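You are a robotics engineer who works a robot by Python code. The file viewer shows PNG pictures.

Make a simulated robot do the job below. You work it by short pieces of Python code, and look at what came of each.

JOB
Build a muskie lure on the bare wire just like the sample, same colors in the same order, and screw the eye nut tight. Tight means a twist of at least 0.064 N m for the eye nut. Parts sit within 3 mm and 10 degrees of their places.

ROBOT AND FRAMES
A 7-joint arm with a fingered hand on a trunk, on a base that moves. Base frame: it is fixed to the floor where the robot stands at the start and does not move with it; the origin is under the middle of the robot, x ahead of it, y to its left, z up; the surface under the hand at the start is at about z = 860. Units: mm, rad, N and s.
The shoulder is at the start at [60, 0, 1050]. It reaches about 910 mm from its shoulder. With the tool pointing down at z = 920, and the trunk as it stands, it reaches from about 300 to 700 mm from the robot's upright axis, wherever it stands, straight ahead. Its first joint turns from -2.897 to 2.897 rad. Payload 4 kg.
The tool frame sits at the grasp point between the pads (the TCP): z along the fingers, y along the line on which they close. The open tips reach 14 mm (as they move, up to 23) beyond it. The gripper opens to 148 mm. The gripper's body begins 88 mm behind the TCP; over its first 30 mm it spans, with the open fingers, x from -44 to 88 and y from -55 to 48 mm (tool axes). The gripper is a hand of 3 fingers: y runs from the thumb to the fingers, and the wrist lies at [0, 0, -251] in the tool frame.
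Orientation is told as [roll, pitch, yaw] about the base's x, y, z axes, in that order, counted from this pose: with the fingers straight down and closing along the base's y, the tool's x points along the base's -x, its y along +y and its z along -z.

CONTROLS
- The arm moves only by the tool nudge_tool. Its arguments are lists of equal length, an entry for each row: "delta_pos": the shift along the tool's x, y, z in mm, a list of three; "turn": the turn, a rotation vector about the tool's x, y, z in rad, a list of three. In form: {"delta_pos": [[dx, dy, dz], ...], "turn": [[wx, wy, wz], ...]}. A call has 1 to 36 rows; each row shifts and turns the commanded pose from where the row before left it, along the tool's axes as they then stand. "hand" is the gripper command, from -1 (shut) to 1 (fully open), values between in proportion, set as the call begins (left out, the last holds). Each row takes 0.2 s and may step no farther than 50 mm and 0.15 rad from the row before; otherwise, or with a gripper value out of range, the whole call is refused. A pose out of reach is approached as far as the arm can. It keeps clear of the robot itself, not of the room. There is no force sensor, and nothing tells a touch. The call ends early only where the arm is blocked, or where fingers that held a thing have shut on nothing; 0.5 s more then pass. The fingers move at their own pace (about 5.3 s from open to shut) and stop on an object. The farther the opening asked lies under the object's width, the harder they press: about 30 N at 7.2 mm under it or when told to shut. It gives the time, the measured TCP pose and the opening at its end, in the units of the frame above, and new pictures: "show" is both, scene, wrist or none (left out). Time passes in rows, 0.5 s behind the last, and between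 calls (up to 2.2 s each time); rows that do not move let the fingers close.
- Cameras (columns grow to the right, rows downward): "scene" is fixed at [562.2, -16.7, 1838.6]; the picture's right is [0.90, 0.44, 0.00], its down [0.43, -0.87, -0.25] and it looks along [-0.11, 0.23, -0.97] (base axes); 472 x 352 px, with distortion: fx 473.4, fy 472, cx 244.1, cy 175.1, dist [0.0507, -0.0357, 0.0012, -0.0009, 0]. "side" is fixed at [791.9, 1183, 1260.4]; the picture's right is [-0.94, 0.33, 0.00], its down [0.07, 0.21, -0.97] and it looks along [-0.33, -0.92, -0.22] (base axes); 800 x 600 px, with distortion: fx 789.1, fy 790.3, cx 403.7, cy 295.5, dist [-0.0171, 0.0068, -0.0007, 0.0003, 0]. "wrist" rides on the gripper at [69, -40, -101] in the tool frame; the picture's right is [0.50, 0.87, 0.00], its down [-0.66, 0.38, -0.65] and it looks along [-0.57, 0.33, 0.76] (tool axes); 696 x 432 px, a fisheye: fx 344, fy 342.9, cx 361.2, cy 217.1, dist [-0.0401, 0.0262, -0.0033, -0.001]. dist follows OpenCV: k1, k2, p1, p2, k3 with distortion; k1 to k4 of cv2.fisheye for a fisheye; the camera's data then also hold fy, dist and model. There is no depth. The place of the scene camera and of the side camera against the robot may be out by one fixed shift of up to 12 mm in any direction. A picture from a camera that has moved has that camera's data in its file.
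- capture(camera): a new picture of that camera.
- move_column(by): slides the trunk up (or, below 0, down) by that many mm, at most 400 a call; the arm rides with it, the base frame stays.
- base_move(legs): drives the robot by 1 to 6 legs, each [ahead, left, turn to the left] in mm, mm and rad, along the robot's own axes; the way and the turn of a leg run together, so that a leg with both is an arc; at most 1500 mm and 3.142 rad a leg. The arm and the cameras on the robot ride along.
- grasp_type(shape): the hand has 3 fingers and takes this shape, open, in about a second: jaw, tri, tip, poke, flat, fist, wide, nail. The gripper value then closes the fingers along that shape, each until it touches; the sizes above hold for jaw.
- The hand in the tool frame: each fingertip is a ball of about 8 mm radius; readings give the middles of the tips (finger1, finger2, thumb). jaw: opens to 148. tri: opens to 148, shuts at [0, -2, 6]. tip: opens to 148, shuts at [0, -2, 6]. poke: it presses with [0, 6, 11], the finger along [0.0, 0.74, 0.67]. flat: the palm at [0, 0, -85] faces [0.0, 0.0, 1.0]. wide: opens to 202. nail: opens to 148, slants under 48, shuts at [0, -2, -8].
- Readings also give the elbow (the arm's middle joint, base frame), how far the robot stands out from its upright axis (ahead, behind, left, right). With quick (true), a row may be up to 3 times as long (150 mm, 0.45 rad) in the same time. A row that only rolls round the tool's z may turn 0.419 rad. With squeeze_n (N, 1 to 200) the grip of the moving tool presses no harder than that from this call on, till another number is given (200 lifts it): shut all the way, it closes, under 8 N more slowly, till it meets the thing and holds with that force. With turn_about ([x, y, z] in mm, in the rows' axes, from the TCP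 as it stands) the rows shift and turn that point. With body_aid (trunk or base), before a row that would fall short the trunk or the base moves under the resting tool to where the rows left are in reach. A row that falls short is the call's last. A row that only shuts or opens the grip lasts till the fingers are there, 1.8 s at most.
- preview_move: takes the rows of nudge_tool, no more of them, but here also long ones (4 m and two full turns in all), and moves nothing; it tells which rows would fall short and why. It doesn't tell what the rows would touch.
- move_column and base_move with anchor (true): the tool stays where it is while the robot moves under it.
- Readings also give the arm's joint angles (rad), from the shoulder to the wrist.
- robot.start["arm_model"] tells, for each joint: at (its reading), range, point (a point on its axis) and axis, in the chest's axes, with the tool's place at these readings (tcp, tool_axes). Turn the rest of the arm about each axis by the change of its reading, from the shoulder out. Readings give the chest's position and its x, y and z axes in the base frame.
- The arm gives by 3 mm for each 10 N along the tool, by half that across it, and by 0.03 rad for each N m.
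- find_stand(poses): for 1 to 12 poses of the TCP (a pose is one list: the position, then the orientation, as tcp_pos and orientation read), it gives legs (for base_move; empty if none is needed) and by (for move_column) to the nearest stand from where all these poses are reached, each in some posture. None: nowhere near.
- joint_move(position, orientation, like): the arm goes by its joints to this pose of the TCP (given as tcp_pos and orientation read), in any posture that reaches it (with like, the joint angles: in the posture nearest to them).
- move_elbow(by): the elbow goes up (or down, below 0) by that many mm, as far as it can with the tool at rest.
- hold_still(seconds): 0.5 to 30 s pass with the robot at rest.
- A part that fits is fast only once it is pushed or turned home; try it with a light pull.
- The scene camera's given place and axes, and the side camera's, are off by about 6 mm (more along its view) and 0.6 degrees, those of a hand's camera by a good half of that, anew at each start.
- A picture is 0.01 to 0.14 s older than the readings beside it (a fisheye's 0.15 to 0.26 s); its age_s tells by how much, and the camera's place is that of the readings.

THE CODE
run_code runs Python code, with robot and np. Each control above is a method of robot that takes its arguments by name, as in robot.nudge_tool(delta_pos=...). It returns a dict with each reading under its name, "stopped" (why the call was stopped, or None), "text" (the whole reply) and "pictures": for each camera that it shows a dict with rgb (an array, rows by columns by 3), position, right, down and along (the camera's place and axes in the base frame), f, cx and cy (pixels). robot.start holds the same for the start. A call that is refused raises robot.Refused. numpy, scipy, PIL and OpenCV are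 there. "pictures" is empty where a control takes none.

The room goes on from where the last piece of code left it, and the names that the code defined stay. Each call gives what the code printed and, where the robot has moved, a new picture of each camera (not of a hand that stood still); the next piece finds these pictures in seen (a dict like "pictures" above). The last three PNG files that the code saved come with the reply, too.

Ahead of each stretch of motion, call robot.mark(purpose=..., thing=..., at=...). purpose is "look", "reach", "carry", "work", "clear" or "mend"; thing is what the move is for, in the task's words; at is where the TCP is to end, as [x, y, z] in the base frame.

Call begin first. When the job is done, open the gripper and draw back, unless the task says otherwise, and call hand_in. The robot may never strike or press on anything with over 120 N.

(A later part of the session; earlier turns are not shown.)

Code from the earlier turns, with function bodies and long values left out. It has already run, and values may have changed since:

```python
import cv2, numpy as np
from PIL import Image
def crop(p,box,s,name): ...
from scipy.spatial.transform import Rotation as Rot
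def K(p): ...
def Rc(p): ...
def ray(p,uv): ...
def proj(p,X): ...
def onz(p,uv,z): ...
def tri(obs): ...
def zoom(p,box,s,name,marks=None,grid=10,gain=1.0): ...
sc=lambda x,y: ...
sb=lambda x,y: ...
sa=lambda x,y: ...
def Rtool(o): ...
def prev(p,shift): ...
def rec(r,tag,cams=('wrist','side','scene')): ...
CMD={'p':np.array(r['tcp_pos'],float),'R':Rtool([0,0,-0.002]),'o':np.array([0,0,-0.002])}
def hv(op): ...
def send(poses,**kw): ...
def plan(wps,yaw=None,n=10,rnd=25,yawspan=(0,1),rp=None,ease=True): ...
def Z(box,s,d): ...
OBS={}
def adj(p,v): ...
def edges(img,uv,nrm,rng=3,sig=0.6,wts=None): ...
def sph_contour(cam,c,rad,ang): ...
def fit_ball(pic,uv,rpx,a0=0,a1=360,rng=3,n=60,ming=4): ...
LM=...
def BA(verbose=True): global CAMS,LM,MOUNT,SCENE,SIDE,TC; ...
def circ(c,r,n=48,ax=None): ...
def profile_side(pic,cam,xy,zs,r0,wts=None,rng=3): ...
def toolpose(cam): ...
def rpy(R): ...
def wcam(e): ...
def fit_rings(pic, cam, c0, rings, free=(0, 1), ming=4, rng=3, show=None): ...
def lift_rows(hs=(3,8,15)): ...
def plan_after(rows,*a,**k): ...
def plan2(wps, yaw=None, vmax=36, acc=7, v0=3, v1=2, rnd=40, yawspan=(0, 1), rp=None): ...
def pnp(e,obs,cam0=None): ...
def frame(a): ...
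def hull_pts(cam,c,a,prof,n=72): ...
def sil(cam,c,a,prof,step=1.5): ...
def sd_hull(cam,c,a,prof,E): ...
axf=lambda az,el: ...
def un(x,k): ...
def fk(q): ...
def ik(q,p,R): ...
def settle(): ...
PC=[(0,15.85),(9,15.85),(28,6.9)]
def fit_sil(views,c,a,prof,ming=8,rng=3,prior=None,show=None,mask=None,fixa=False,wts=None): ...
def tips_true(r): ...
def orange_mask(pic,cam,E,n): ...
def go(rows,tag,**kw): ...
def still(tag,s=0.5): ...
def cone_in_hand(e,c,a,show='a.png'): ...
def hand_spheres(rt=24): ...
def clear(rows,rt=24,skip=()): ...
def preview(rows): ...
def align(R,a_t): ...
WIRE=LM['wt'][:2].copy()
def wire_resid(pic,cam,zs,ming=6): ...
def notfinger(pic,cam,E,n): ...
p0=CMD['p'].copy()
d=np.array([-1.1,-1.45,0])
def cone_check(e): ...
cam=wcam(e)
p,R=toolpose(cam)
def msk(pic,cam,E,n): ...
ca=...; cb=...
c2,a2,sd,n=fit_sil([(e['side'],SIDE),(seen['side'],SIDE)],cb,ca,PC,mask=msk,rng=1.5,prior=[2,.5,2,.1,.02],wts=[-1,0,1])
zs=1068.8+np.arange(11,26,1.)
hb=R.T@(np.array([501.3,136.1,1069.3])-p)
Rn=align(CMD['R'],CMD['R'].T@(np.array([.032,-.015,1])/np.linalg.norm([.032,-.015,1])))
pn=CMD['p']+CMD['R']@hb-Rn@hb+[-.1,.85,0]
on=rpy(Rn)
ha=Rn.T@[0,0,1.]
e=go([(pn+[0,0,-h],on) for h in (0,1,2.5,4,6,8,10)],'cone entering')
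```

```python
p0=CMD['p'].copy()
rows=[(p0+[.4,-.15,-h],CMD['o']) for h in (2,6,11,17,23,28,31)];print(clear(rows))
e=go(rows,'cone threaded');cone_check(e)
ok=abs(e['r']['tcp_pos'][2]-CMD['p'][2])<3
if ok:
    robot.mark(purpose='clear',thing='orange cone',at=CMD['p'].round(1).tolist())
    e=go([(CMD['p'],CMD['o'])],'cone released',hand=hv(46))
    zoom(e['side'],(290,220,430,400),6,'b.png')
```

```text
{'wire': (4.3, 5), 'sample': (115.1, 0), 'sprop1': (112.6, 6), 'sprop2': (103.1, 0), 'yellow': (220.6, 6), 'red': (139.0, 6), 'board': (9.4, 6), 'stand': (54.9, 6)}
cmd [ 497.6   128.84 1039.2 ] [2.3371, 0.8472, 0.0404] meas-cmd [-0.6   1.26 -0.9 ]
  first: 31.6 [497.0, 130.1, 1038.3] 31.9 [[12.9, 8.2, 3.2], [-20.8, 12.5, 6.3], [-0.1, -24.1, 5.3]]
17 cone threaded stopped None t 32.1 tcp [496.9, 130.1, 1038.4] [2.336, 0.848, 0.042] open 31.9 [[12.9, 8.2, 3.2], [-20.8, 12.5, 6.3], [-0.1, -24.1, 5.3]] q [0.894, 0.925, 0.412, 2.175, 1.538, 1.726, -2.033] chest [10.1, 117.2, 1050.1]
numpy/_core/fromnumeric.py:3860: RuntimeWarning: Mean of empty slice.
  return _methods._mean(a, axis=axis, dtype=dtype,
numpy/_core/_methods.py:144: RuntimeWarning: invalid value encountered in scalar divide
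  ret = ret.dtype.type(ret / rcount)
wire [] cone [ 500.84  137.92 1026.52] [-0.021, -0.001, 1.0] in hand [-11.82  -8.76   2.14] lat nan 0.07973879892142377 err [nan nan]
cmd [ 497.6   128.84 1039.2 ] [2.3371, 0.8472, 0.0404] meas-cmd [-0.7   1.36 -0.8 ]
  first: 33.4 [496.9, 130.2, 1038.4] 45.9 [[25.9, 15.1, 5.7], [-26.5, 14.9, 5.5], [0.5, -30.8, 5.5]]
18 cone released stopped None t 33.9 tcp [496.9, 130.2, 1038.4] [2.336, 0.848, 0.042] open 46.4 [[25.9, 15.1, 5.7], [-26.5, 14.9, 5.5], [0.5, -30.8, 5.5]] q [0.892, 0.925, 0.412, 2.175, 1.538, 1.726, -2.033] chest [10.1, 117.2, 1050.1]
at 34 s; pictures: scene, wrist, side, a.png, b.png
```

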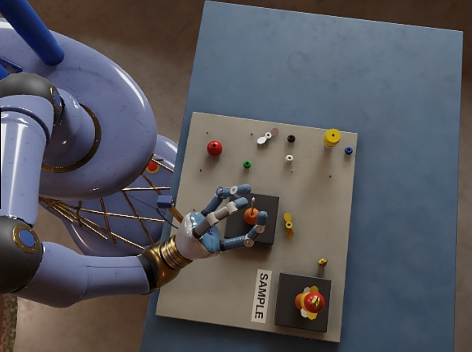

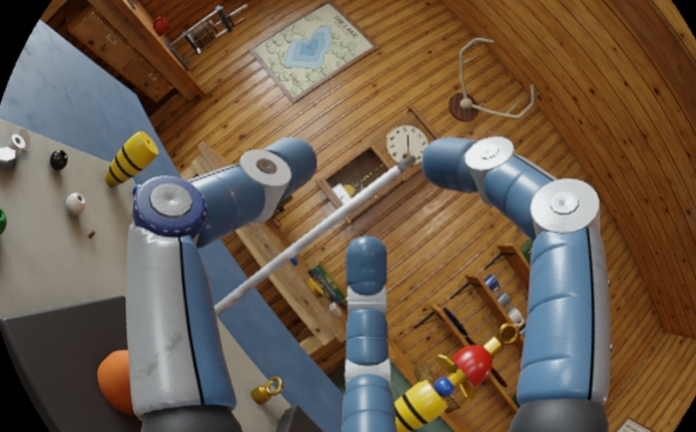

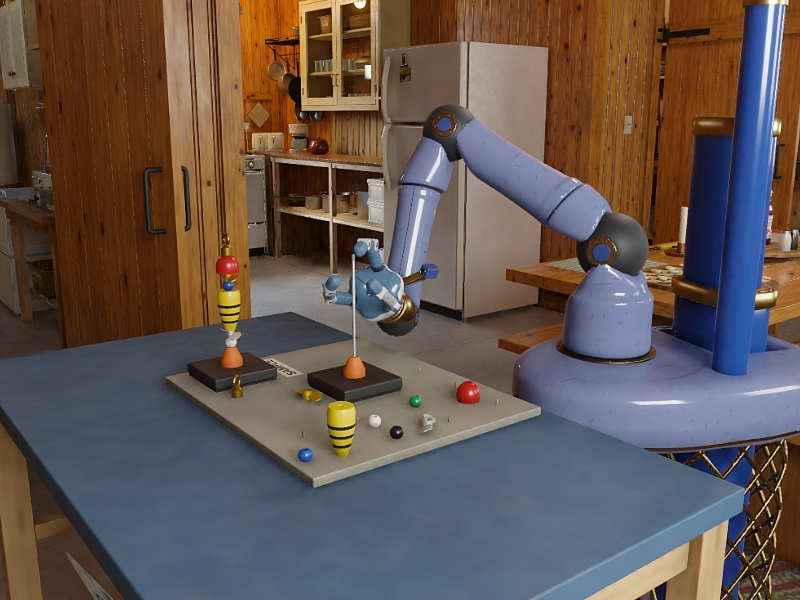

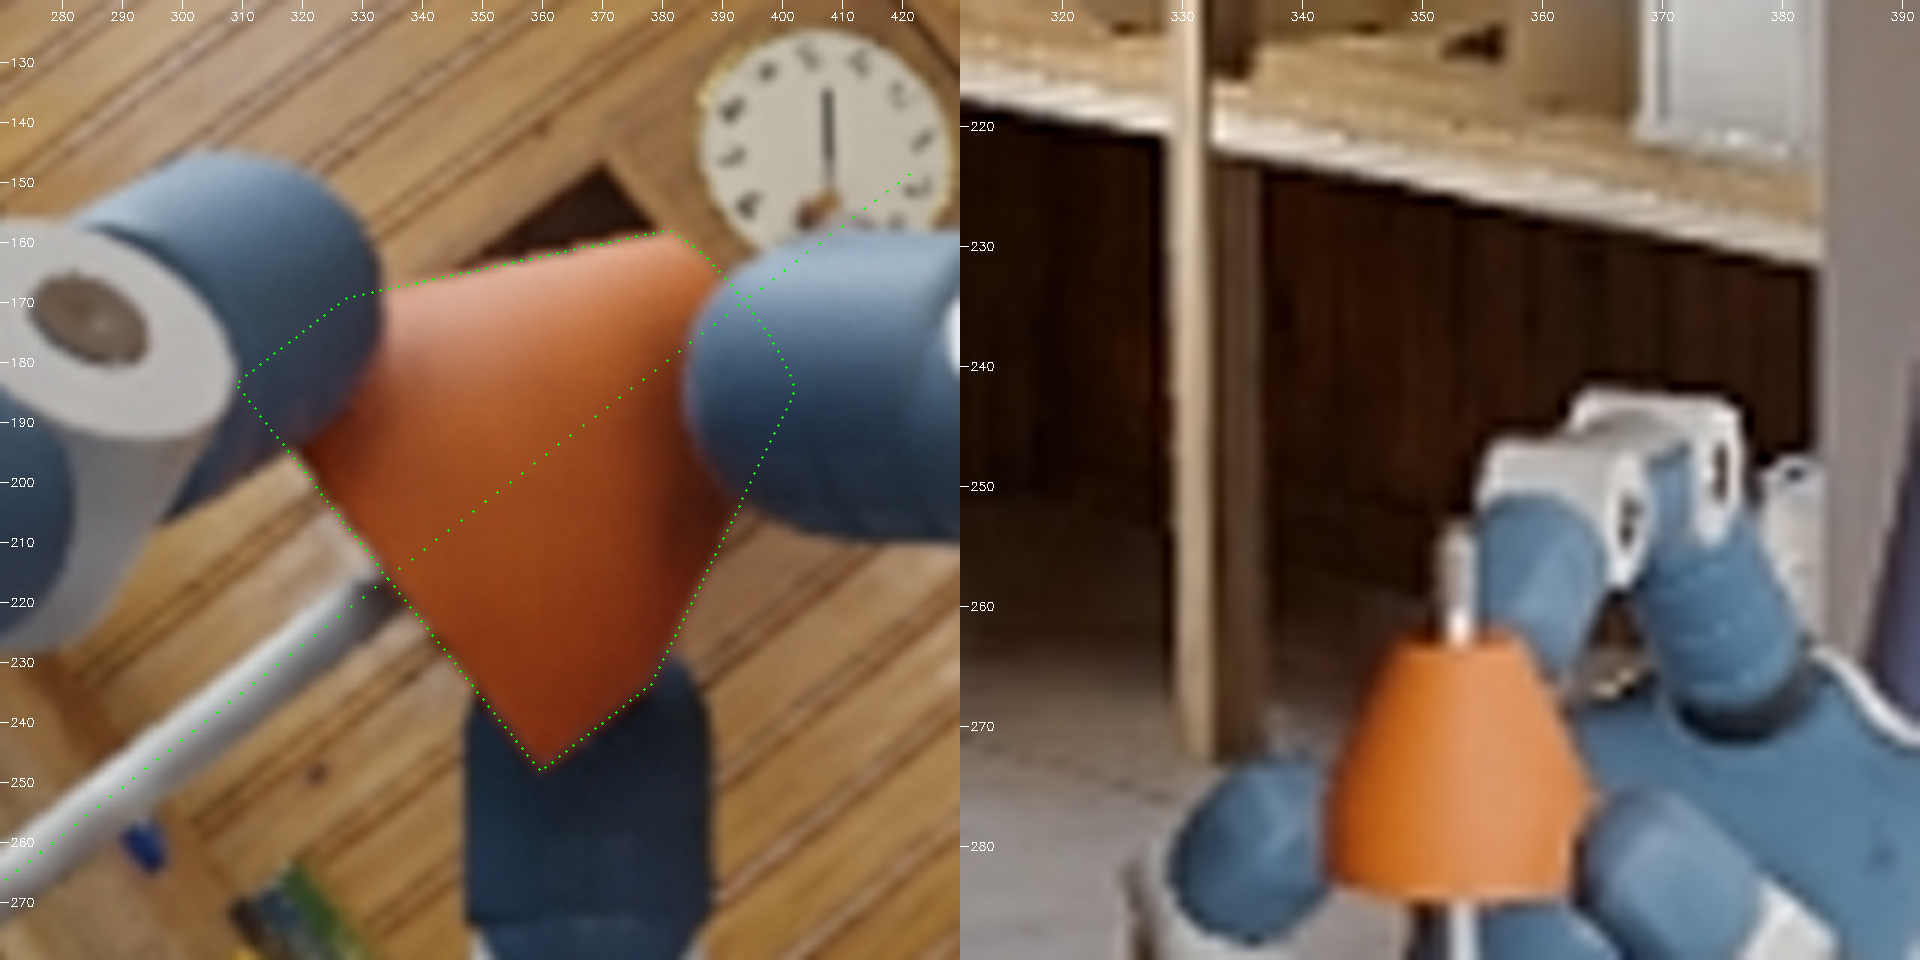

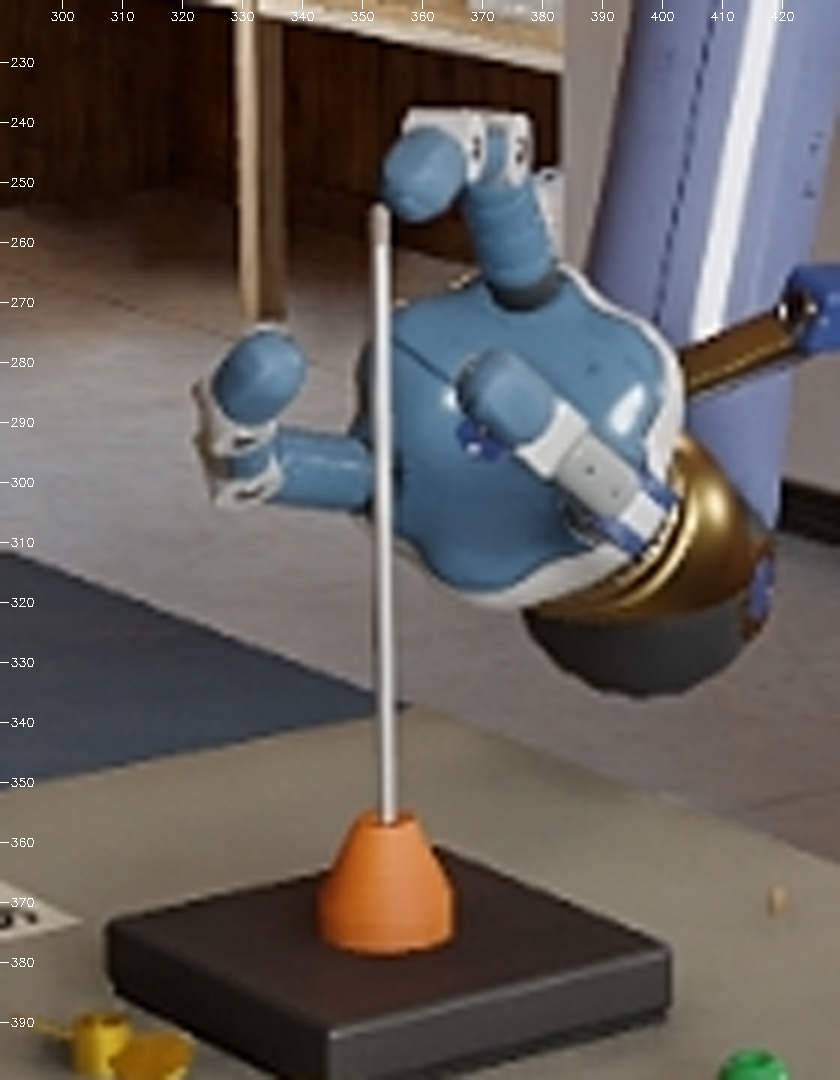

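```python
def slerp_rows(pos,Rf,i0,i1,ramp=3):
    n=len(pos);w=Rot.from_matrix(Rf@CMD['R'].T).as_rotvec()
    v=np.clip(np.minimum(np.arange(n)-i0+1.,i1+1.-np.arange(n))/ramp,0,1);u=np.cumsum(v)/v.sum()
    return [(pp[0],rpy(Rot.from_rotvec(w*ui).as_matrix()@CMD['R'])) for pp,ui in zip(pos,u)]
from scipy.interpolate import PchipInterpolator
def timed(keys):
    t=[0]+[k[0] for k in keys];X=np.array([CMD['p']]+[k[1] for k in keys],float)
    f=PchipInterpolator([-1]+t+[t[-1]+1],np.vstack([X[:1],X,X[-1:]]));return [(f(i),CMD['o']) for i in range(1,t[-1]+1)]
wb_=LM['white']
pos=timed([(6,[482,108,1095]),(12,[484,165,1128]),(18,[510,272,1075]),(23,[wb_[0],wb_[1],955]),(27,[wb_[0],wb_[1],908])])
rows=slerp_rows(pos,Rtool([0,0,-0.05]),1,20)
print(clear(rows,82));print(clear(rows,24));print(preview(rows))
q=np.array(e['r']['joint angles'])
for pp,o in rows:
    q=ik(q,pp,Rtool(o));f=fk(q);print(pp,q,f[2][3],f[2][5])
```

```text
{'wire': (17.9, 16), 'sample': (69.4, 5), 'sprop1': (75.0, 0), 'sprop2': (59.9, 3), 'yellow': (4.8, 25), 'red': (98.9, 26), 'board': (10.2, 0), 'stand': (2.6, 26)}
{'wire': (4.8, 0), 'sample': (107.5, 7), 'sprop1': (113.0, 0), 'sprop2': (102.4, 3), 'yellow': (22.5, 26), 'red': (112.3, 26), 'board': (10.2, 0), 'stand': (40.8, 26)}
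max step 28.7979048882725 0.13198684236407238
every row is in reach
fingertips at the last pose, as now bent (base frame): [[492.0, 300.0, 902.0], [545.0, 298.0, 902.0], [516.0, 253.0, 902.0]]
[ 496.44  127.3  1042.38] [ 0.9   0.91  0.41  2.17  1.54  1.73 -2.02] [ 259.19  -98.9  1229.32] [373.51 -58.33 927.34]
[ 493.55  123.44 1050.6 ] [ 0.91  0.87  0.4   2.17  1.51  1.73 -1.99] [ 251.55  -94.25 1242.34] [374.7  -68.71 942.18]
[ 489.8   118.42 1061.92] [ 0.92  0.8   0.39  2.15  1.47  1.72 -1.95] [ 240.26  -84.85 1261.85] [379.25 -85.74 967.59]
[ 486.04  113.4  1074.39] [ 0.92  0.71  0.37  2.1   1.39  1.7  -1.89] [ 227.45  -70.61 1283.77] [ 388.27 -106.04 1003.07]
[ 483.16  109.54 1086.07] [ 0.92  0.63  0.35  2.04  1.32  1.69 -1.84] [ 216.58  -55.96 1301.52] [ 398.31 -121.65 1039.66]
[ 482.  108. 1095.] [ 0.91  0.57  0.34  1.98  1.25  1.68 -1.79] [ 208.86  -42.05 1314.77] [ 410.02 -131.21 1074.99]
[ 482.06  110.5  1102.24] [ 0.89  0.52  0.33  1.93  1.18  1.66 -1.76] [ 203.09  -27.86 1325.68] [ 422.66 -132.85 1109.63]
[ 482.24  117.27 1109.7 ] [ 0.86  0.46  0.33  1.88  1.11  1.64 -1.72] [ 197.34  -12.25 1335.98] [ 434.91 -126.27 1145.02]
[ 482.54  127.2  1116.68] [ 0.82  0.41  0.34  1.83  1.05  1.62 -1.69] [ 191.55    3.94 1345.23] [ 446.56 -112.59 1179.99]
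[ 482.93  139.2  1122.52] [ 0.78  0.36  0.34  1.79  0.98  1.59 -1.65] [ 185.95   19.83 1353.05] [ 457.39  -92.95 1213.37]
[ 483.42  152.17 1126.52] [ 0.73  0.32  0.36  1.75  0.9   1.56 -1.61] [ 180.93   34.63 1359.27] [ 467.23  -68.6  1243.99]
[ 484.  165. 1128.] [ 0.67  0.28  0.37  1.71  0.82  1.53 -1.57] [ 176.93   47.79 1363.87] [ 475.89  -40.83 1270.72]
[ 486.06  180.96 1125.89] [ 0.61  0.26  0.39  1.67  0.73  1.48 -1.53] [ 174.99   59.86 1366.95] [ 484.63   -6.63 1292.05]
[ 490.33  201.93 1120.08] [ 0.53  0.25  0.41  1.64  0.63  1.43 -1.47] [ 176.37   71.06 1368.3 ] [ 494.08   35.54 1307.44]
[ 495.85  224.71 1111.32] [ 0.44  0.25  0.44  1.61  0.51  1.37 -1.39] [ 181.67   81.26 1367.78] [ 503.16   82.14 1317.28]
[ 501.62  246.11 1100.38] [ 0.34  0.27  0.46  1.57  0.38  1.33 -1.3 ] [ 190.6    91.18 1365.45] [ 510.83  129.54 1322.03]
[ 506.67  262.94 1088.02] [ 0.24  0.3   0.47  1.53  0.24  1.3  -1.22] [ 201.31  101.59 1361.8 ] [ 516.07  174.12 1322.16]
[ 510.  272. 1075.] [ 0.15  0.33  0.47  1.51  0.1   1.3  -1.15] [ 210.75  112.25 1357.98] [ 517.9   212.18 1318.23]
[ 512.14  275.88 1056.63] [ 0.07  0.36  0.46  1.51 -0.04  1.28 -1.09] [ 219.35  123.14 1353.85] [ 516.86  245.82 1305.38]
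[ 514.12  279.17 1030.81] [ 0.01  0.39  0.45  1.54 -0.13  1.24 -1.05] [ 228.7   131.59 1348.75] [ 515.81  269.11 1281.2 ]
[ 515.77  281.71 1002.17] [-0.03  0.43  0.44  1.58 -0.19  1.18 -1.02] [ 238.44  137.05 1343.01] [ 515.68  281.65 1252.77]
[516.89 283.36 975.35] [-0.04  0.46  0.43  1.62 -0.21  1.11 -1.  ] [ 247.53  138.48 1337.47] [ 516.8   283.29 1225.95]
[517.3  283.94 955.  ] [-0.04  0.48  0.42  1.65 -0.22  1.06 -0.99] [ 254.7   139.61 1332.81] [ 517.22  283.87 1205.6 ]
[517.3  283.94 938.89] [-0.05  0.5   0.42  1.67 -0.23  1.02 -0.98] [ 260.46  140.49 1328.87] [ 517.22  283.87 1189.49]
[517.3  283.94 923.71] [-0.05  0.53  0.41  1.69 -0.24  0.98 -0.97] [ 266.21  141.49 1324.75] [ 517.22  283.87 1174.31]
[517.3  283.94 912.42] [-0.06  0.54  0.4   1.7  -0.25  0.95 -0.97] [ 270.66  142.35 1321.42] [ 517.22  283.87 1163.02]
[517.3  283.94 908.  ] [-0.06  0.55  0.4   1.7  -0.25  0.94 -0.97] [ 272.44  142.72 1320.06] [ 517.22  283.87 1158.6 ]
at 34 s; pictures: scene, wrist, side
```

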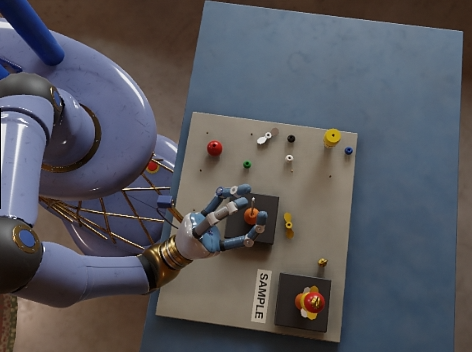

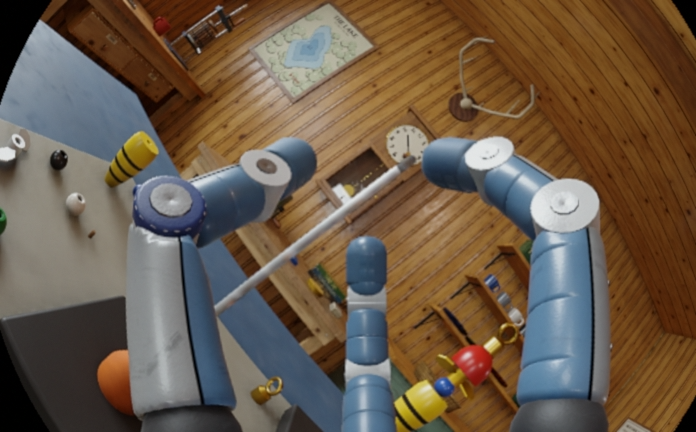

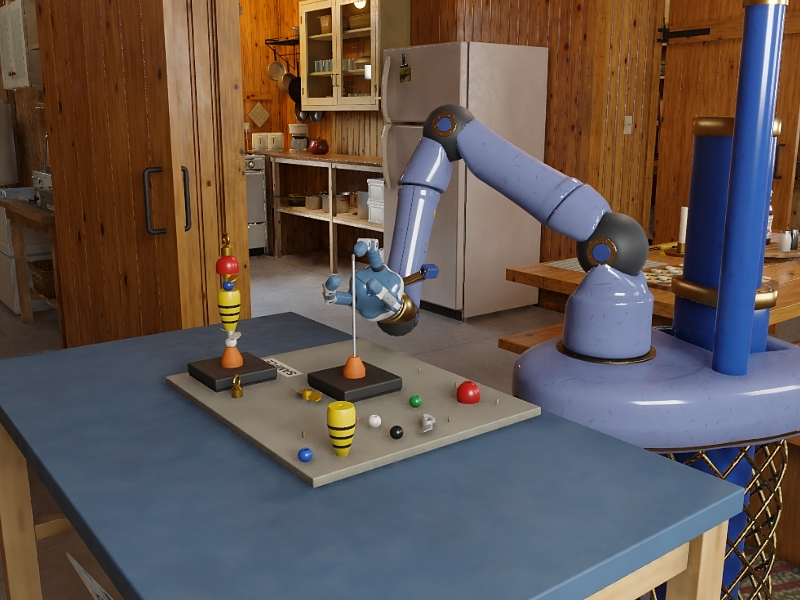

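```python
r=robot.grasp_type(shape='nail');print(r['text'])
robot.mark(purpose='reach',thing='white bead',at=[517,284,875])
e=go(rows,'hover white',hand=hv(30))
```

```text
clock: 34.8
tcp_pos: [496.8, 130.2, 1038.4]
orientation: [2.336, 0.848, 0.042]
opening: 140.7
shape: nail
fingertips: [[69.5, 40.3, 6.4], [-69.9, 40.0, 6.8], [0.4, -81.4, 7.1]]
joint angles: [0.892, 0.925, 0.412, 2.175, 1.538, 1.726, -2.033]
elbow: [261.8, -98.4, 1225.0]
trunk travel left (down, up): [-485.0, 105.0]
robot x, y, heading: [11.0, 115.9, -0.004]
stands out: [572.0, 297.0, 338.0, 290.0]
chest position: [10.1, 117.2, 1050.1]
chest axes: [[1.0, -0.0019, -0.0001], [0.0019, 1.0, 0.0], [0.0001, 0.0, 1.0]]
cmd [517.3  283.94 908.  ] [-0.0, 0.0, -0.05] meas-cmd [ 0.6  -1.64  1.1 ]
  first: 40.7 [517.9, 282.3, 909.1] 29.9 [[20.4, 11.1, -8.0], [-20.2, 11.4, -9.0], [0.6, -22.2, -8.4]]
19 hover white stopped None t 41.2 tcp [517.7, 282.3, 909.4] [-0.001, -0.005, -0.05] open 29.9 [[20.4, 11.1, -8.0], [-20.2, 11.4, -9.0], [0.6, -22.2, -8.4]] q [-0.065, 0.543, 0.391, 1.707, -0.248, 0.939, -0.97] chest [10.1, 117.3, 1050.1]
at 41 s; pictures: scene, wrist, side
```

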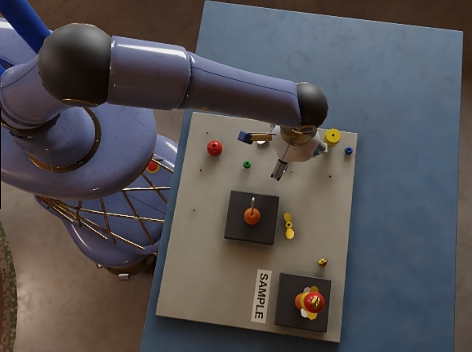

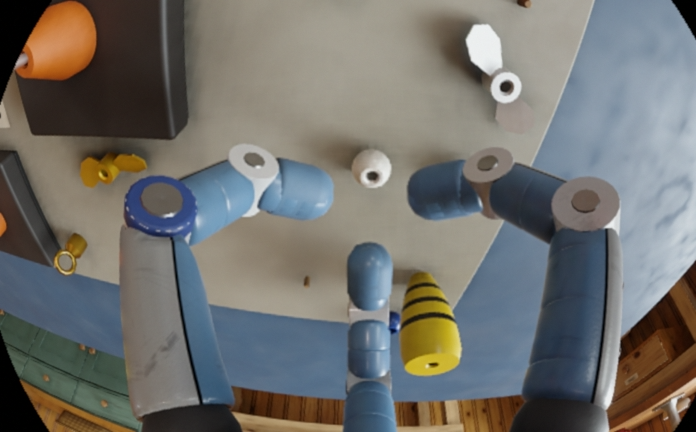

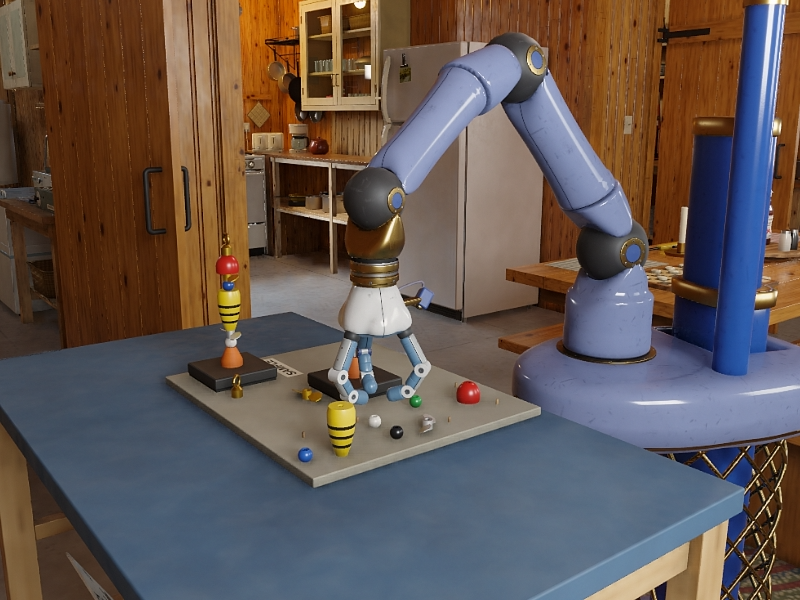

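```python
cam=wcam(e);p,R=toolpose(cam);r=e['r']
m=np.vstack([proj(cam,np.array(list(LM.values())))]+[sph_contour(TC,t,8,np.linspace(0,6.28,40)) for t in r['fingertips']])
zoom(e['wrist'],(220,0,560,400),4,'a.png',marks=m,grid=20)
zoom(e['wrist'],(0,90,220,290),5,'b.png',marks=m,grid=20)
m=np.vstack([sph_contour(SIDE,t,8,np.linspace(0,6.28,30)) for t in p+np.array(r['fingertips'])@R.T])
zoom(e['side'],(320,355,445,445),12,'c.png',marks=m)
```

```text
at 41 s; pictures: a.png, b.png, c.png
```

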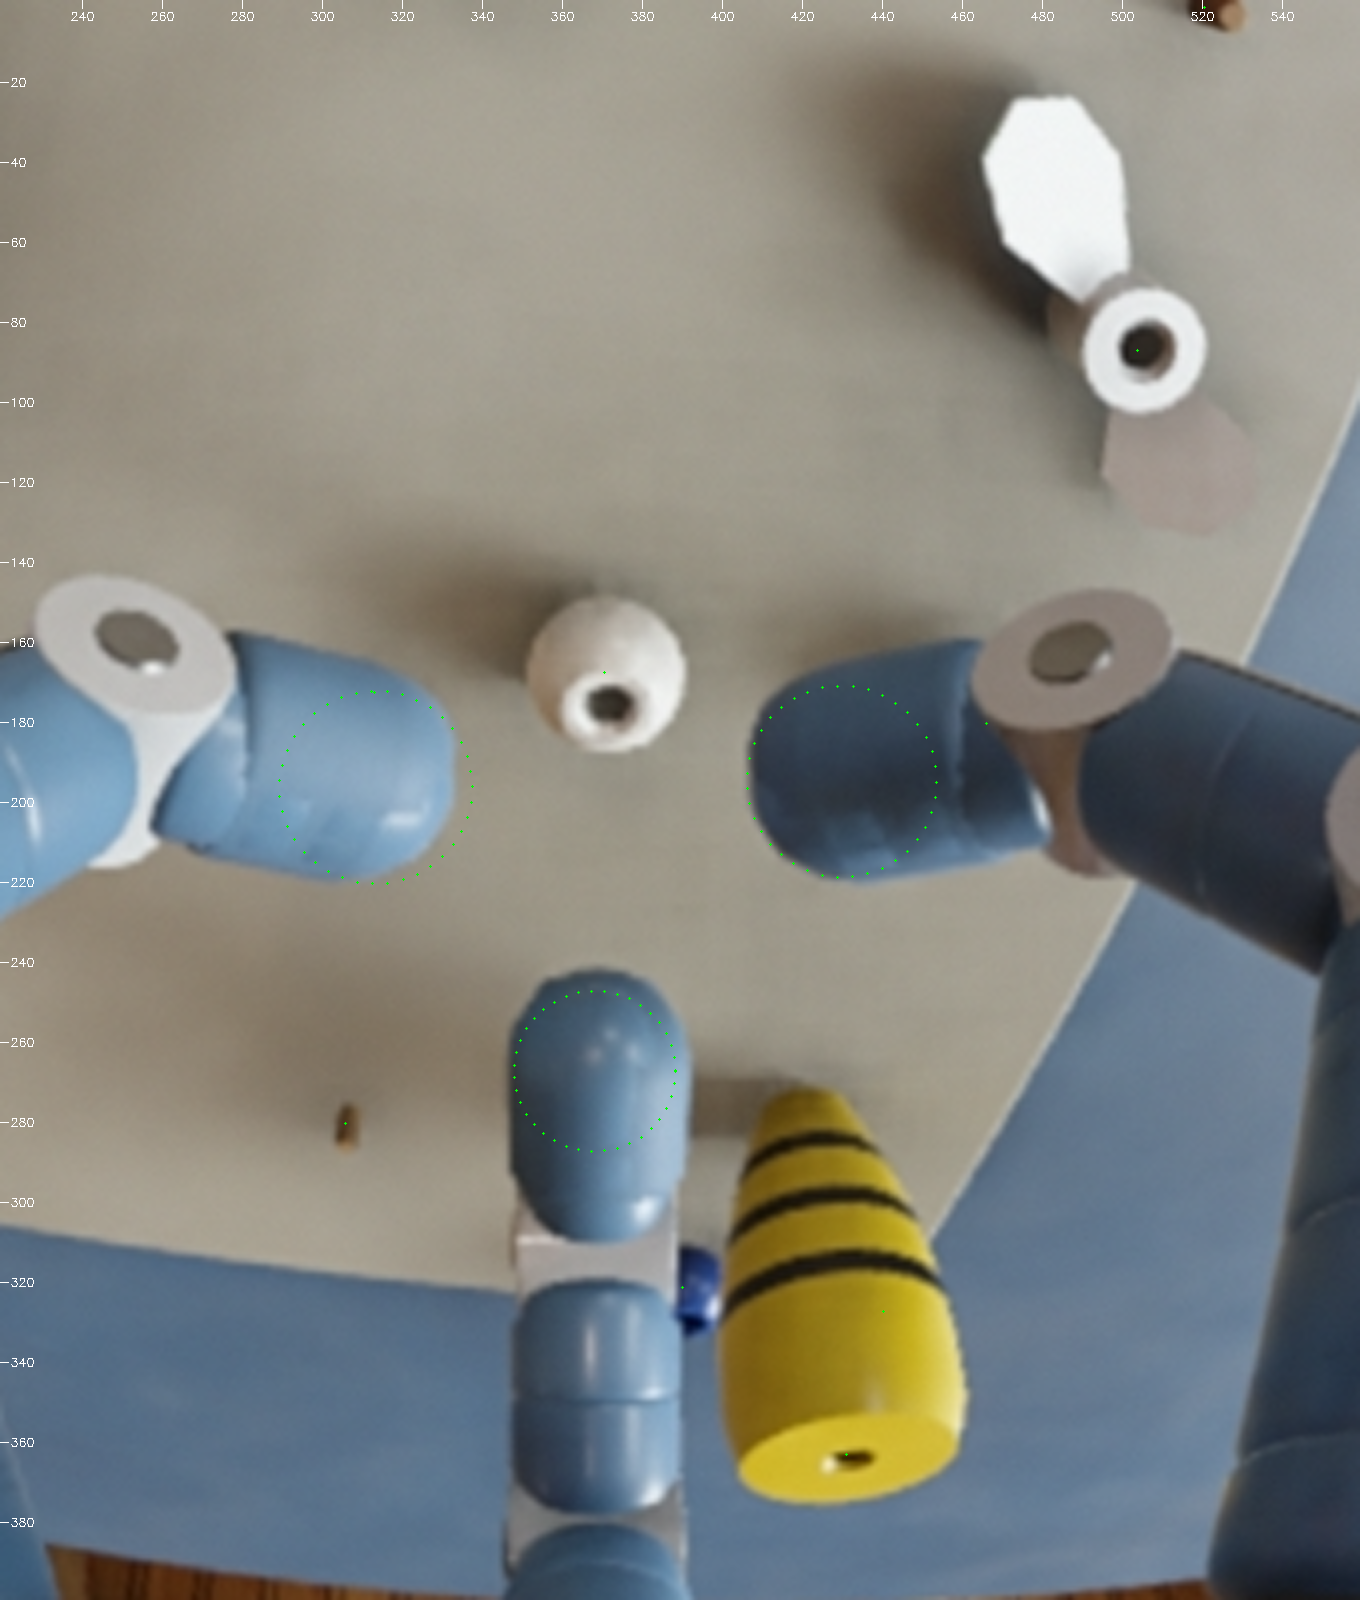

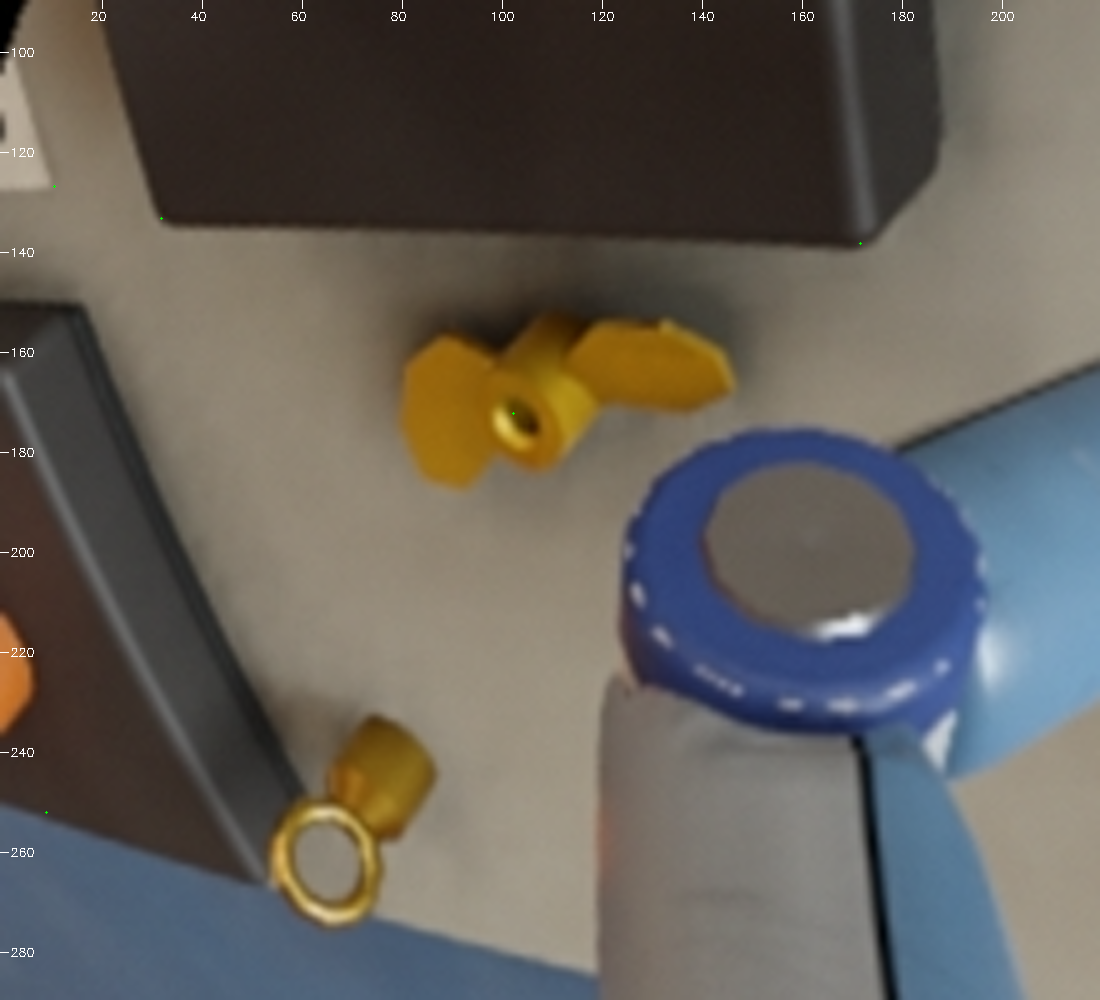

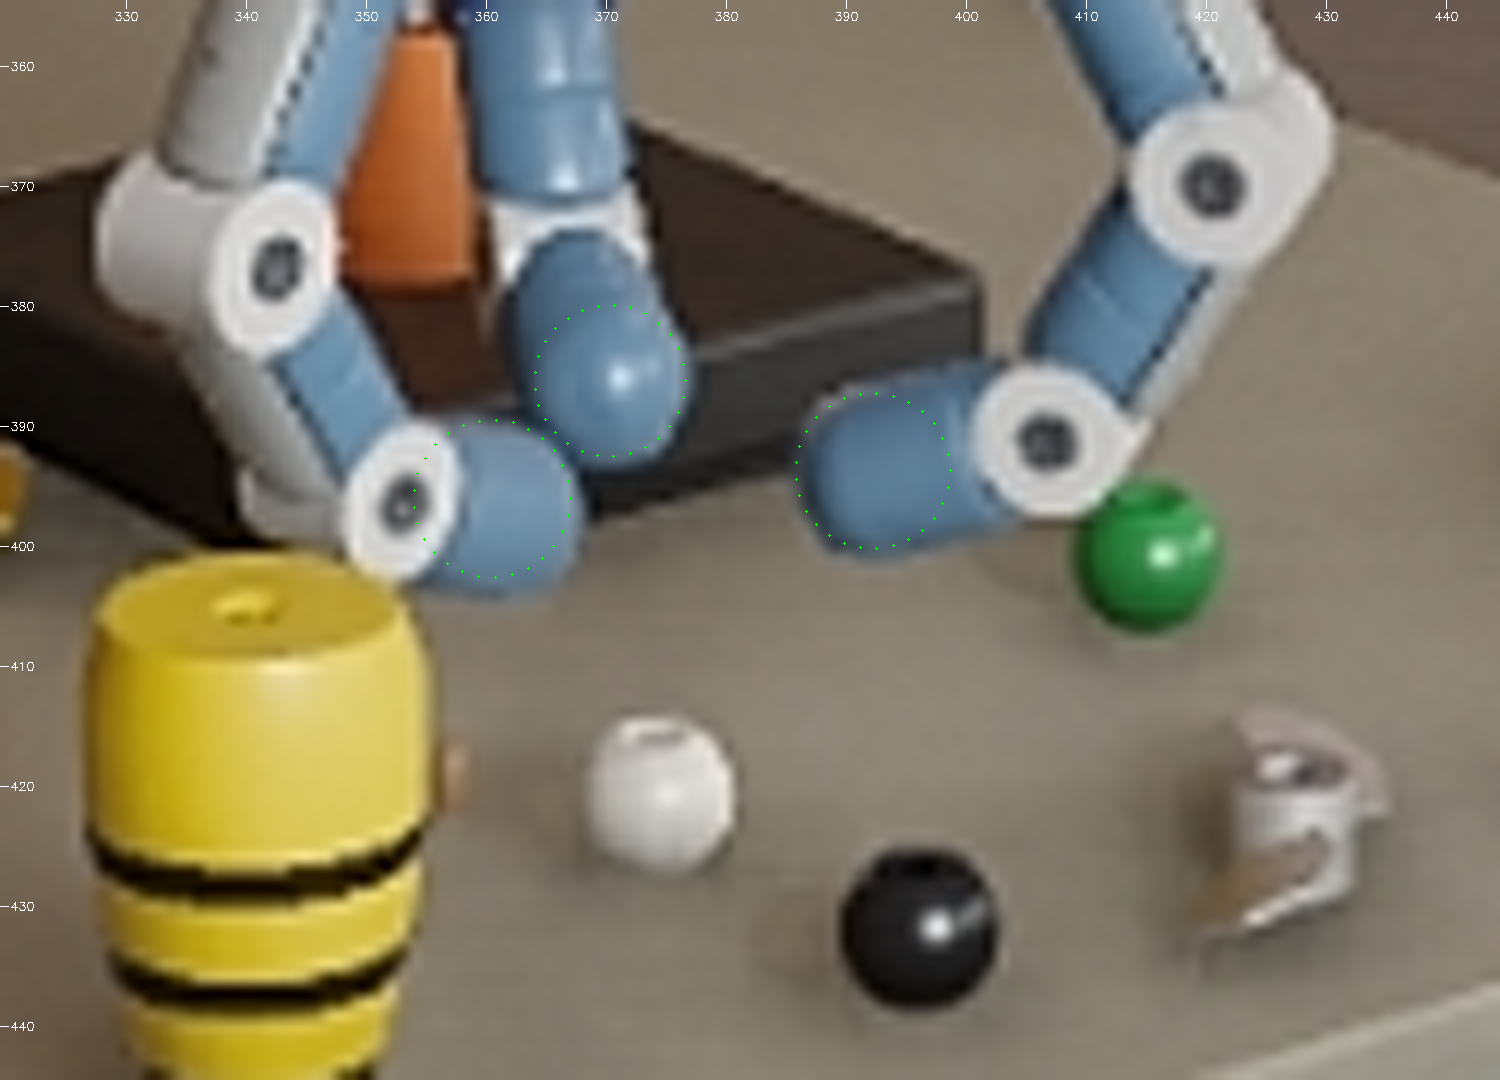

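```python
x,E,sd=fit_ball(e['wrist'],(371.3,168),19.7);print(x,sd,len(E))
OBS[19]={**Z((220,0),4,dict(silver=(1144,350),pE=(347,1126),yellow=(848,1459))),**Z((0,90),5,dict(Lc=(52,188),sSE=(161,222),sNE=(862,247),gold=(522,421))),'white':x[:2]}
OBS[10]=Z((260,0),3.5,dict(La=(194,1077),Lb=(607,727),Lc=(743,821),gold=(1349,527),wb=(1166,59)))
BA(verbose=True);WIRE=LM['wt'][:2].copy()
cam=CAMS[19];p,R=toolpose(cam);print('\n',p,rpy(R).round(4).tolist(),p-CMD['p'],'bead r',x[2]/100*np.linalg.norm(LM['white']-cam['position']),onz(cam,x[:2],LM['white'][2]))
print(fk(r['joint angles'])[0])
```

```text
[371.06 168.17   5.66] 0.21693882067649517 57
rms 0.5931215452964858 mount [-3.39 -1.6   2.04  2.74  3.05 -0.22] TC [ 67.48 -42.87 -98.41] scene [ 1.5  -4.44  5.09 -2.28 -2.32 -1.19] side [-1.28  3.32  6.31  0.7  -3.21 -4.88] tp [ 1.85 -0.37  0.31]
[[-0.08 -0.01  0.33  0.31  0.34  0.5 ]
 [-0.32 -0.53 -0.85  1.17  1.23 -0.01]
 [ 0.32  0.68  0.25 -1.7   0.04  0.91]
 [ 0.19 -0.56 -0.17  0.98  0.   -0.13]
 [ 0.46  0.23  0.37 -0.59  0.51 -1.27]
 [-0.24  0.02 -0.75 -0.13 -0.48 -0.23]
 [ 0.09  0.03 -0.06 -0.38  0.07 -1.78]
 [-0.12 -0.28  0.31  0.2  -0.23  0.21]
 [ 0.15  0.55  0.39 -0.64 -0.71  1.01]]
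La [589.9  -44.41 872.38]; Lb [558.31  50.68 872.72]; Lc [584.93  59.69 872.81]; Ld [616.6  -35.59 872.61]; green [443.76 233.49 879.78]; white [517.28 284.02 879.77]; black [502.35 326.75 879.77]; blue [621.59 355.96 879.79]; pA [388.49  99.24 875.94]; pB [361.95 179.76 875.92]; pC [421.81 299.46 875.93]; pD [533.73 263.16 875.88]; pE [609.55 288.5  875.78]; pF [335.14 260.55 875.79]; bNW [284.6  290.35 872.44]; bNE [623.29 403.48 872.52]; bSE [757.87  -3.44 872.55]; bSW [ 418.62 -115.73  872.44]; orange [539.42 -27.07 901.2 ]; red [366.43 234.96 898.35]; yellow [577.9  351.72 932.61]; silver [455.59 310.56 884.56]; gold [576.   156.39 884.37]; wb [502.05 137.86 892.41]; wt [ 502.05  137.8  1066.87]; sNE [533.04 198.68 891.6 ]; sNW [440.11 166.72 891.52]; sSW [470.79  76.34 891.77]; sSE [563.18 106.57 891.64]; big side bSW [ 1.24 -0.11]

 [516.83 282.3  908.66] [0.0007, -0.0022, -0.0519] [-0.47 -1.65  0.66] bead r 8.549201609804799 [517.3  283.96 879.77]
[516.33 284.08 908.49]
at 41 s; pictures: none, as the robot has not moved
```

```python
OFF=np.array([-.3,-1.3,.66])
e=go(plan([np.r_[LM['white'][:2],875.0]-OFF],n=5),'at white',hand=hv(25))
def bead_rel(e,uv,rpx=24,rad=8.55,a0=0,a1=360,ming=4):
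    x,E,sd=fit_ball(e['wrist'],uv,rpx,a0,a1,ming=ming);d=ray(TC,x[:2]);c=TC['position']+d*rad/x[2]*100
    print('ball',x,round(sd,2),len(E),'tool coords by size',c);return x,c
cam=wcam(e);p,R=toolpose(cam);print(p)
m=np.vstack([proj(cam,np.array(list(LM.values())))]+[sph_contour(TC,t,8,np.linspace(0,6.28,40)) for t in e['r']['fingertips']])
zoom(e['wrist'],(220,20,570,420),3.5,'a.png',marks=m,grid=20)
zoom(e['side'],(320,370,445,460),10,'c.png')
x,c=bead_rel(e,proj(cam,LM['white']))
```

```text
cmd [517.58 285.32 874.34] [-0.0, 0.0, -0.05] meas-cmd [-0.38  0.58 -1.24]
  first: 42.4 [517.2, 285.9, 873.1] 24.7 [[17.3, 9.9, -8.0], [-18.6, 10.2, -7.7], [-0.4, -20.6, -7.4]]
20 at white stopped None t 42.9 tcp [517.2, 285.9, 873.5] [-0.001, -0.005, -0.05] open 24.7 [[17.3, 9.9, -8.0], [-18.6, 10.2, -7.7], [-0.4, -20.6, -7.4]] q [-0.086, 0.6, 0.37, 1.735, -0.276, 0.855, -0.942] chest [10.1, 117.3, 1050.1]
[516.57 284.91 874.41]
ball [365.3  220.53   7.01] 0.19 59 tool coords by size [-1.26 -1.13 -6.65]
at 43 s; pictures: scene, wrist, side, a.png, c.png
```

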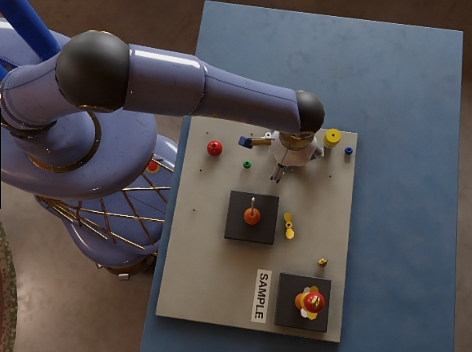

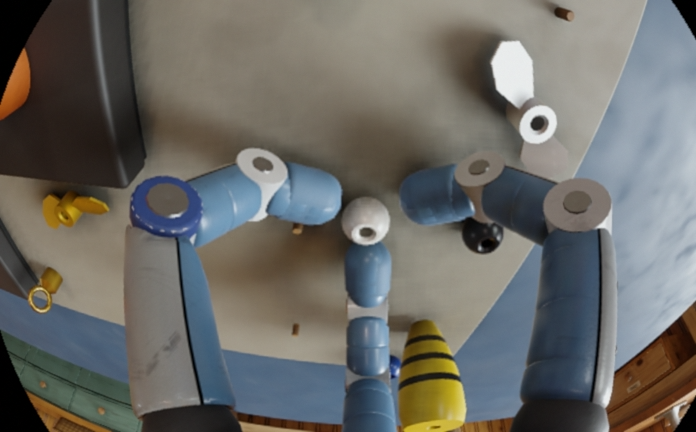

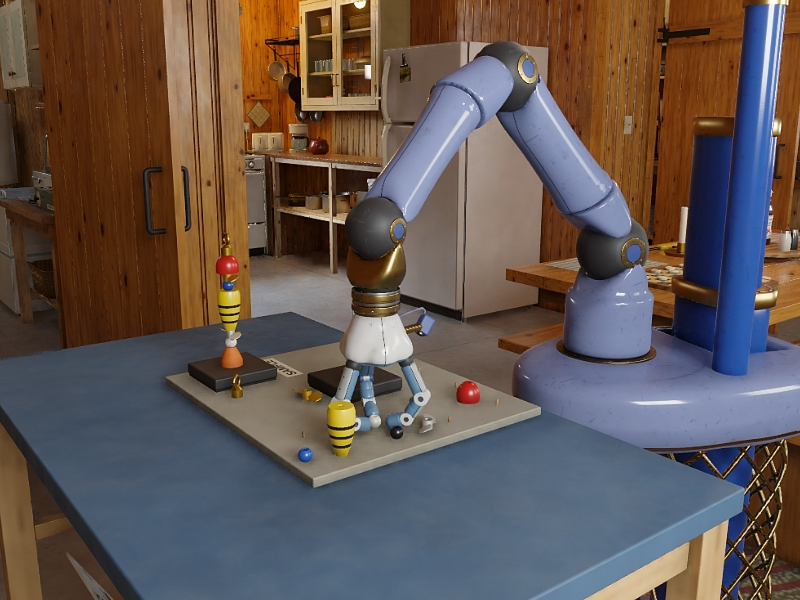

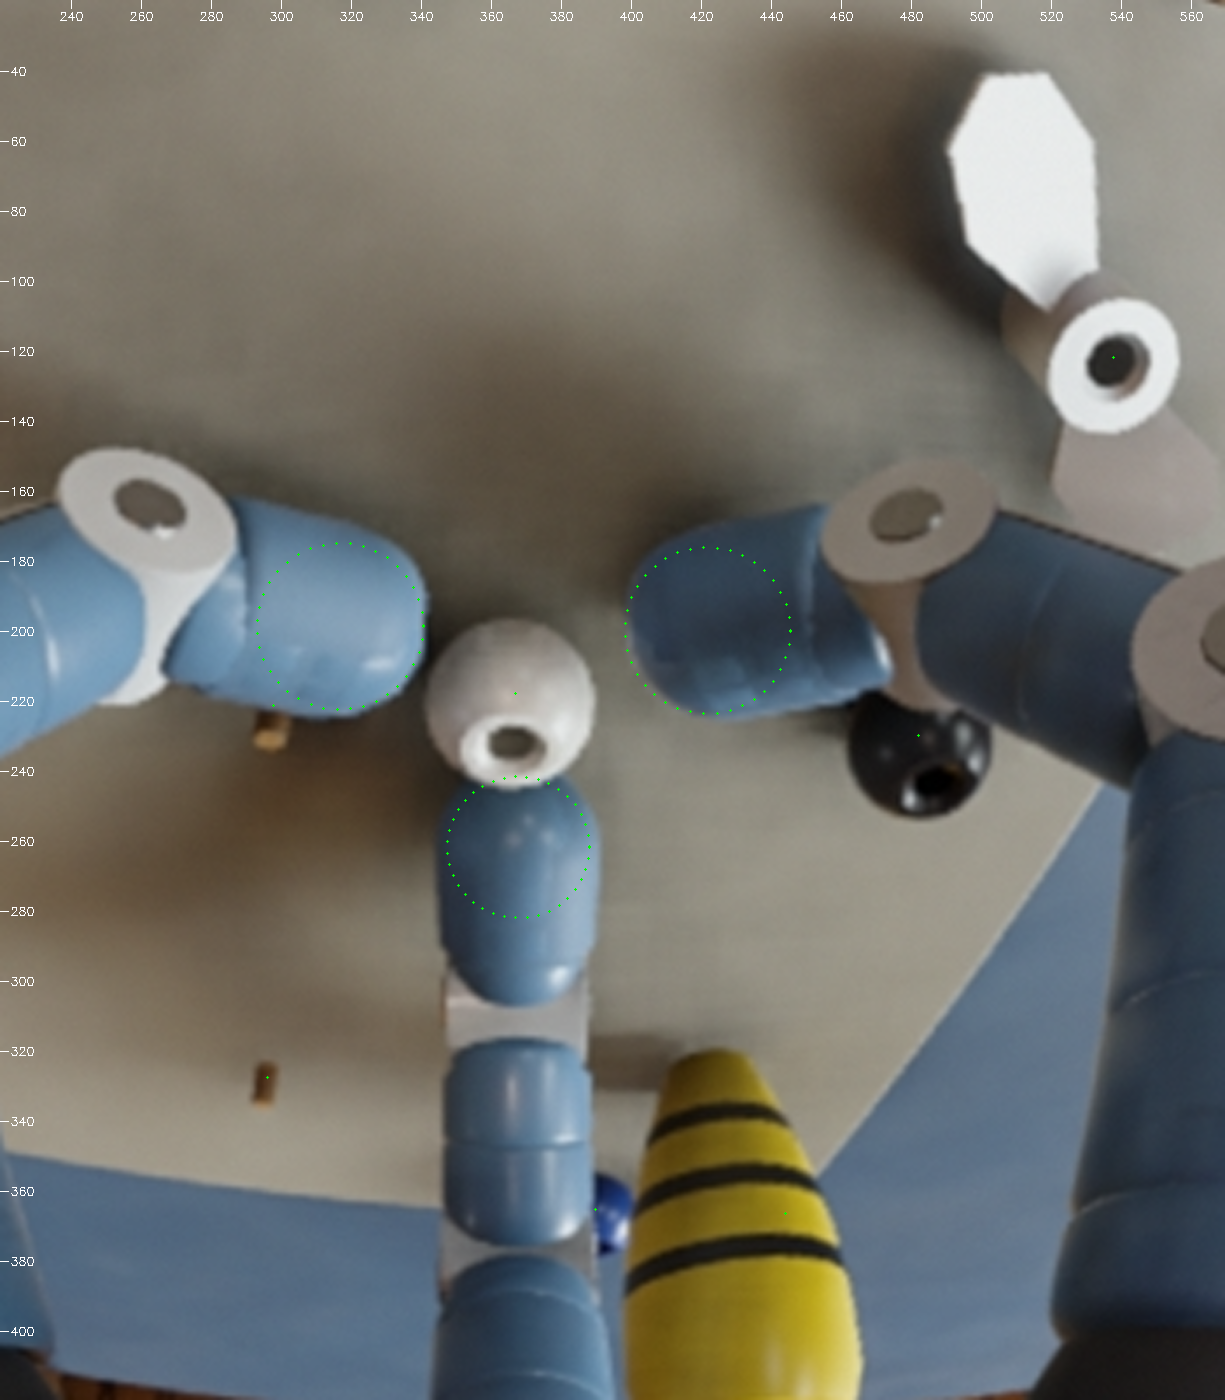

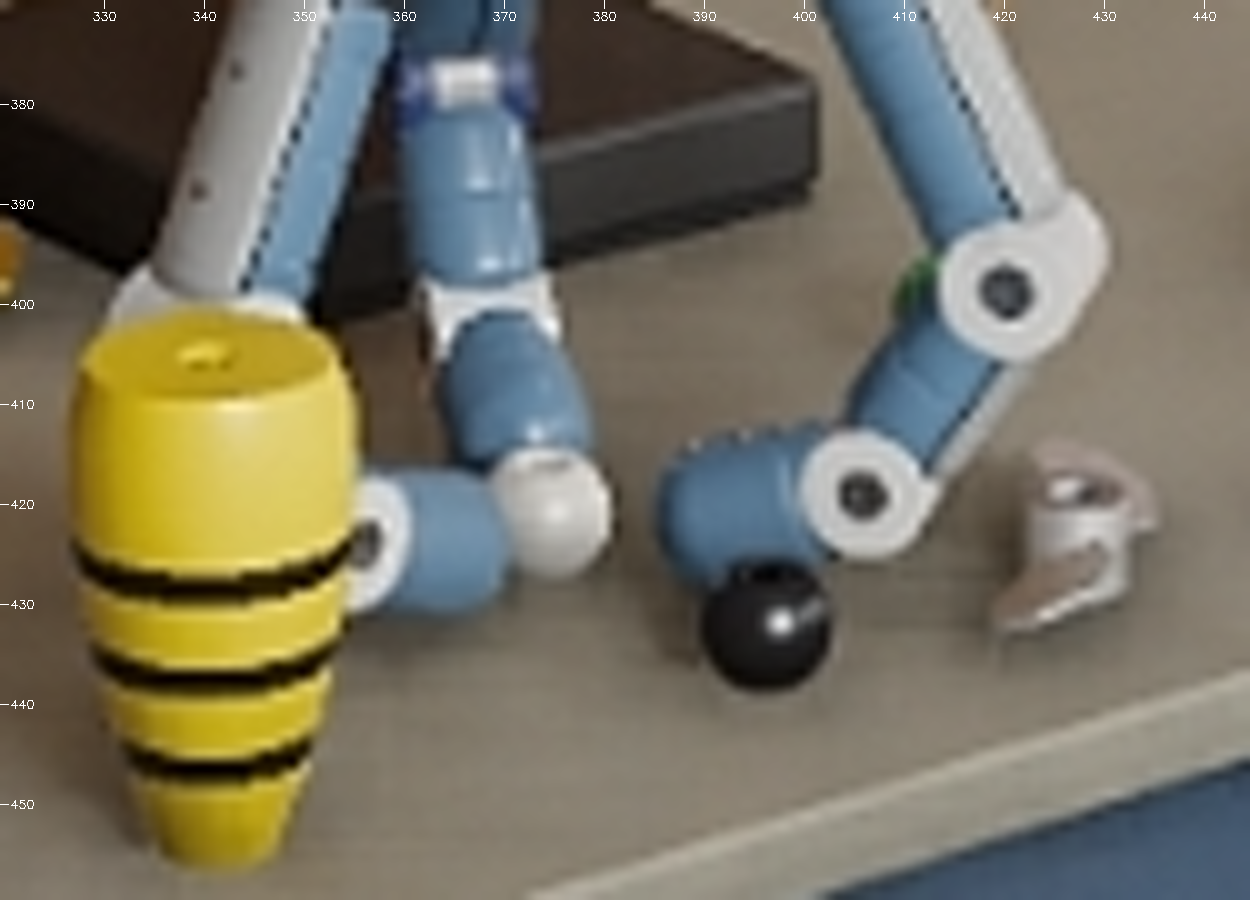

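```python
xb,E,sd=fit_ball(e['wrist'],(482.3,233.3),20,a0=-20,a1=200)
OBS[20]={**Z((220,20),3.5,dict(silver=(1114,366),pE=(265,1085))),'white':x[:2],'black':xb[:2]}
c20=pnp(e,OBS[20]);p,R=toolpose(c20);print(p,rpy(R).round(4).tolist(),R.T@(LM['white']-p),p-CMD['p'])
print(fk(e['r']['joint angles'])[0])
m=proj(c20,np.array(list(LM.values())))
zoom(e['wrist'],(0,150,180,330),5,'a.png',marks=m,grid=20)
```

```text
[516.13 285.15 873.08] [-0.0003, -0.0023, -0.0546] [-1.23 -1.07 -6.69] [-1.46 -0.17 -1.26]
[516.05 286.53 873.39]
at 43 s; pictures: a.png
```

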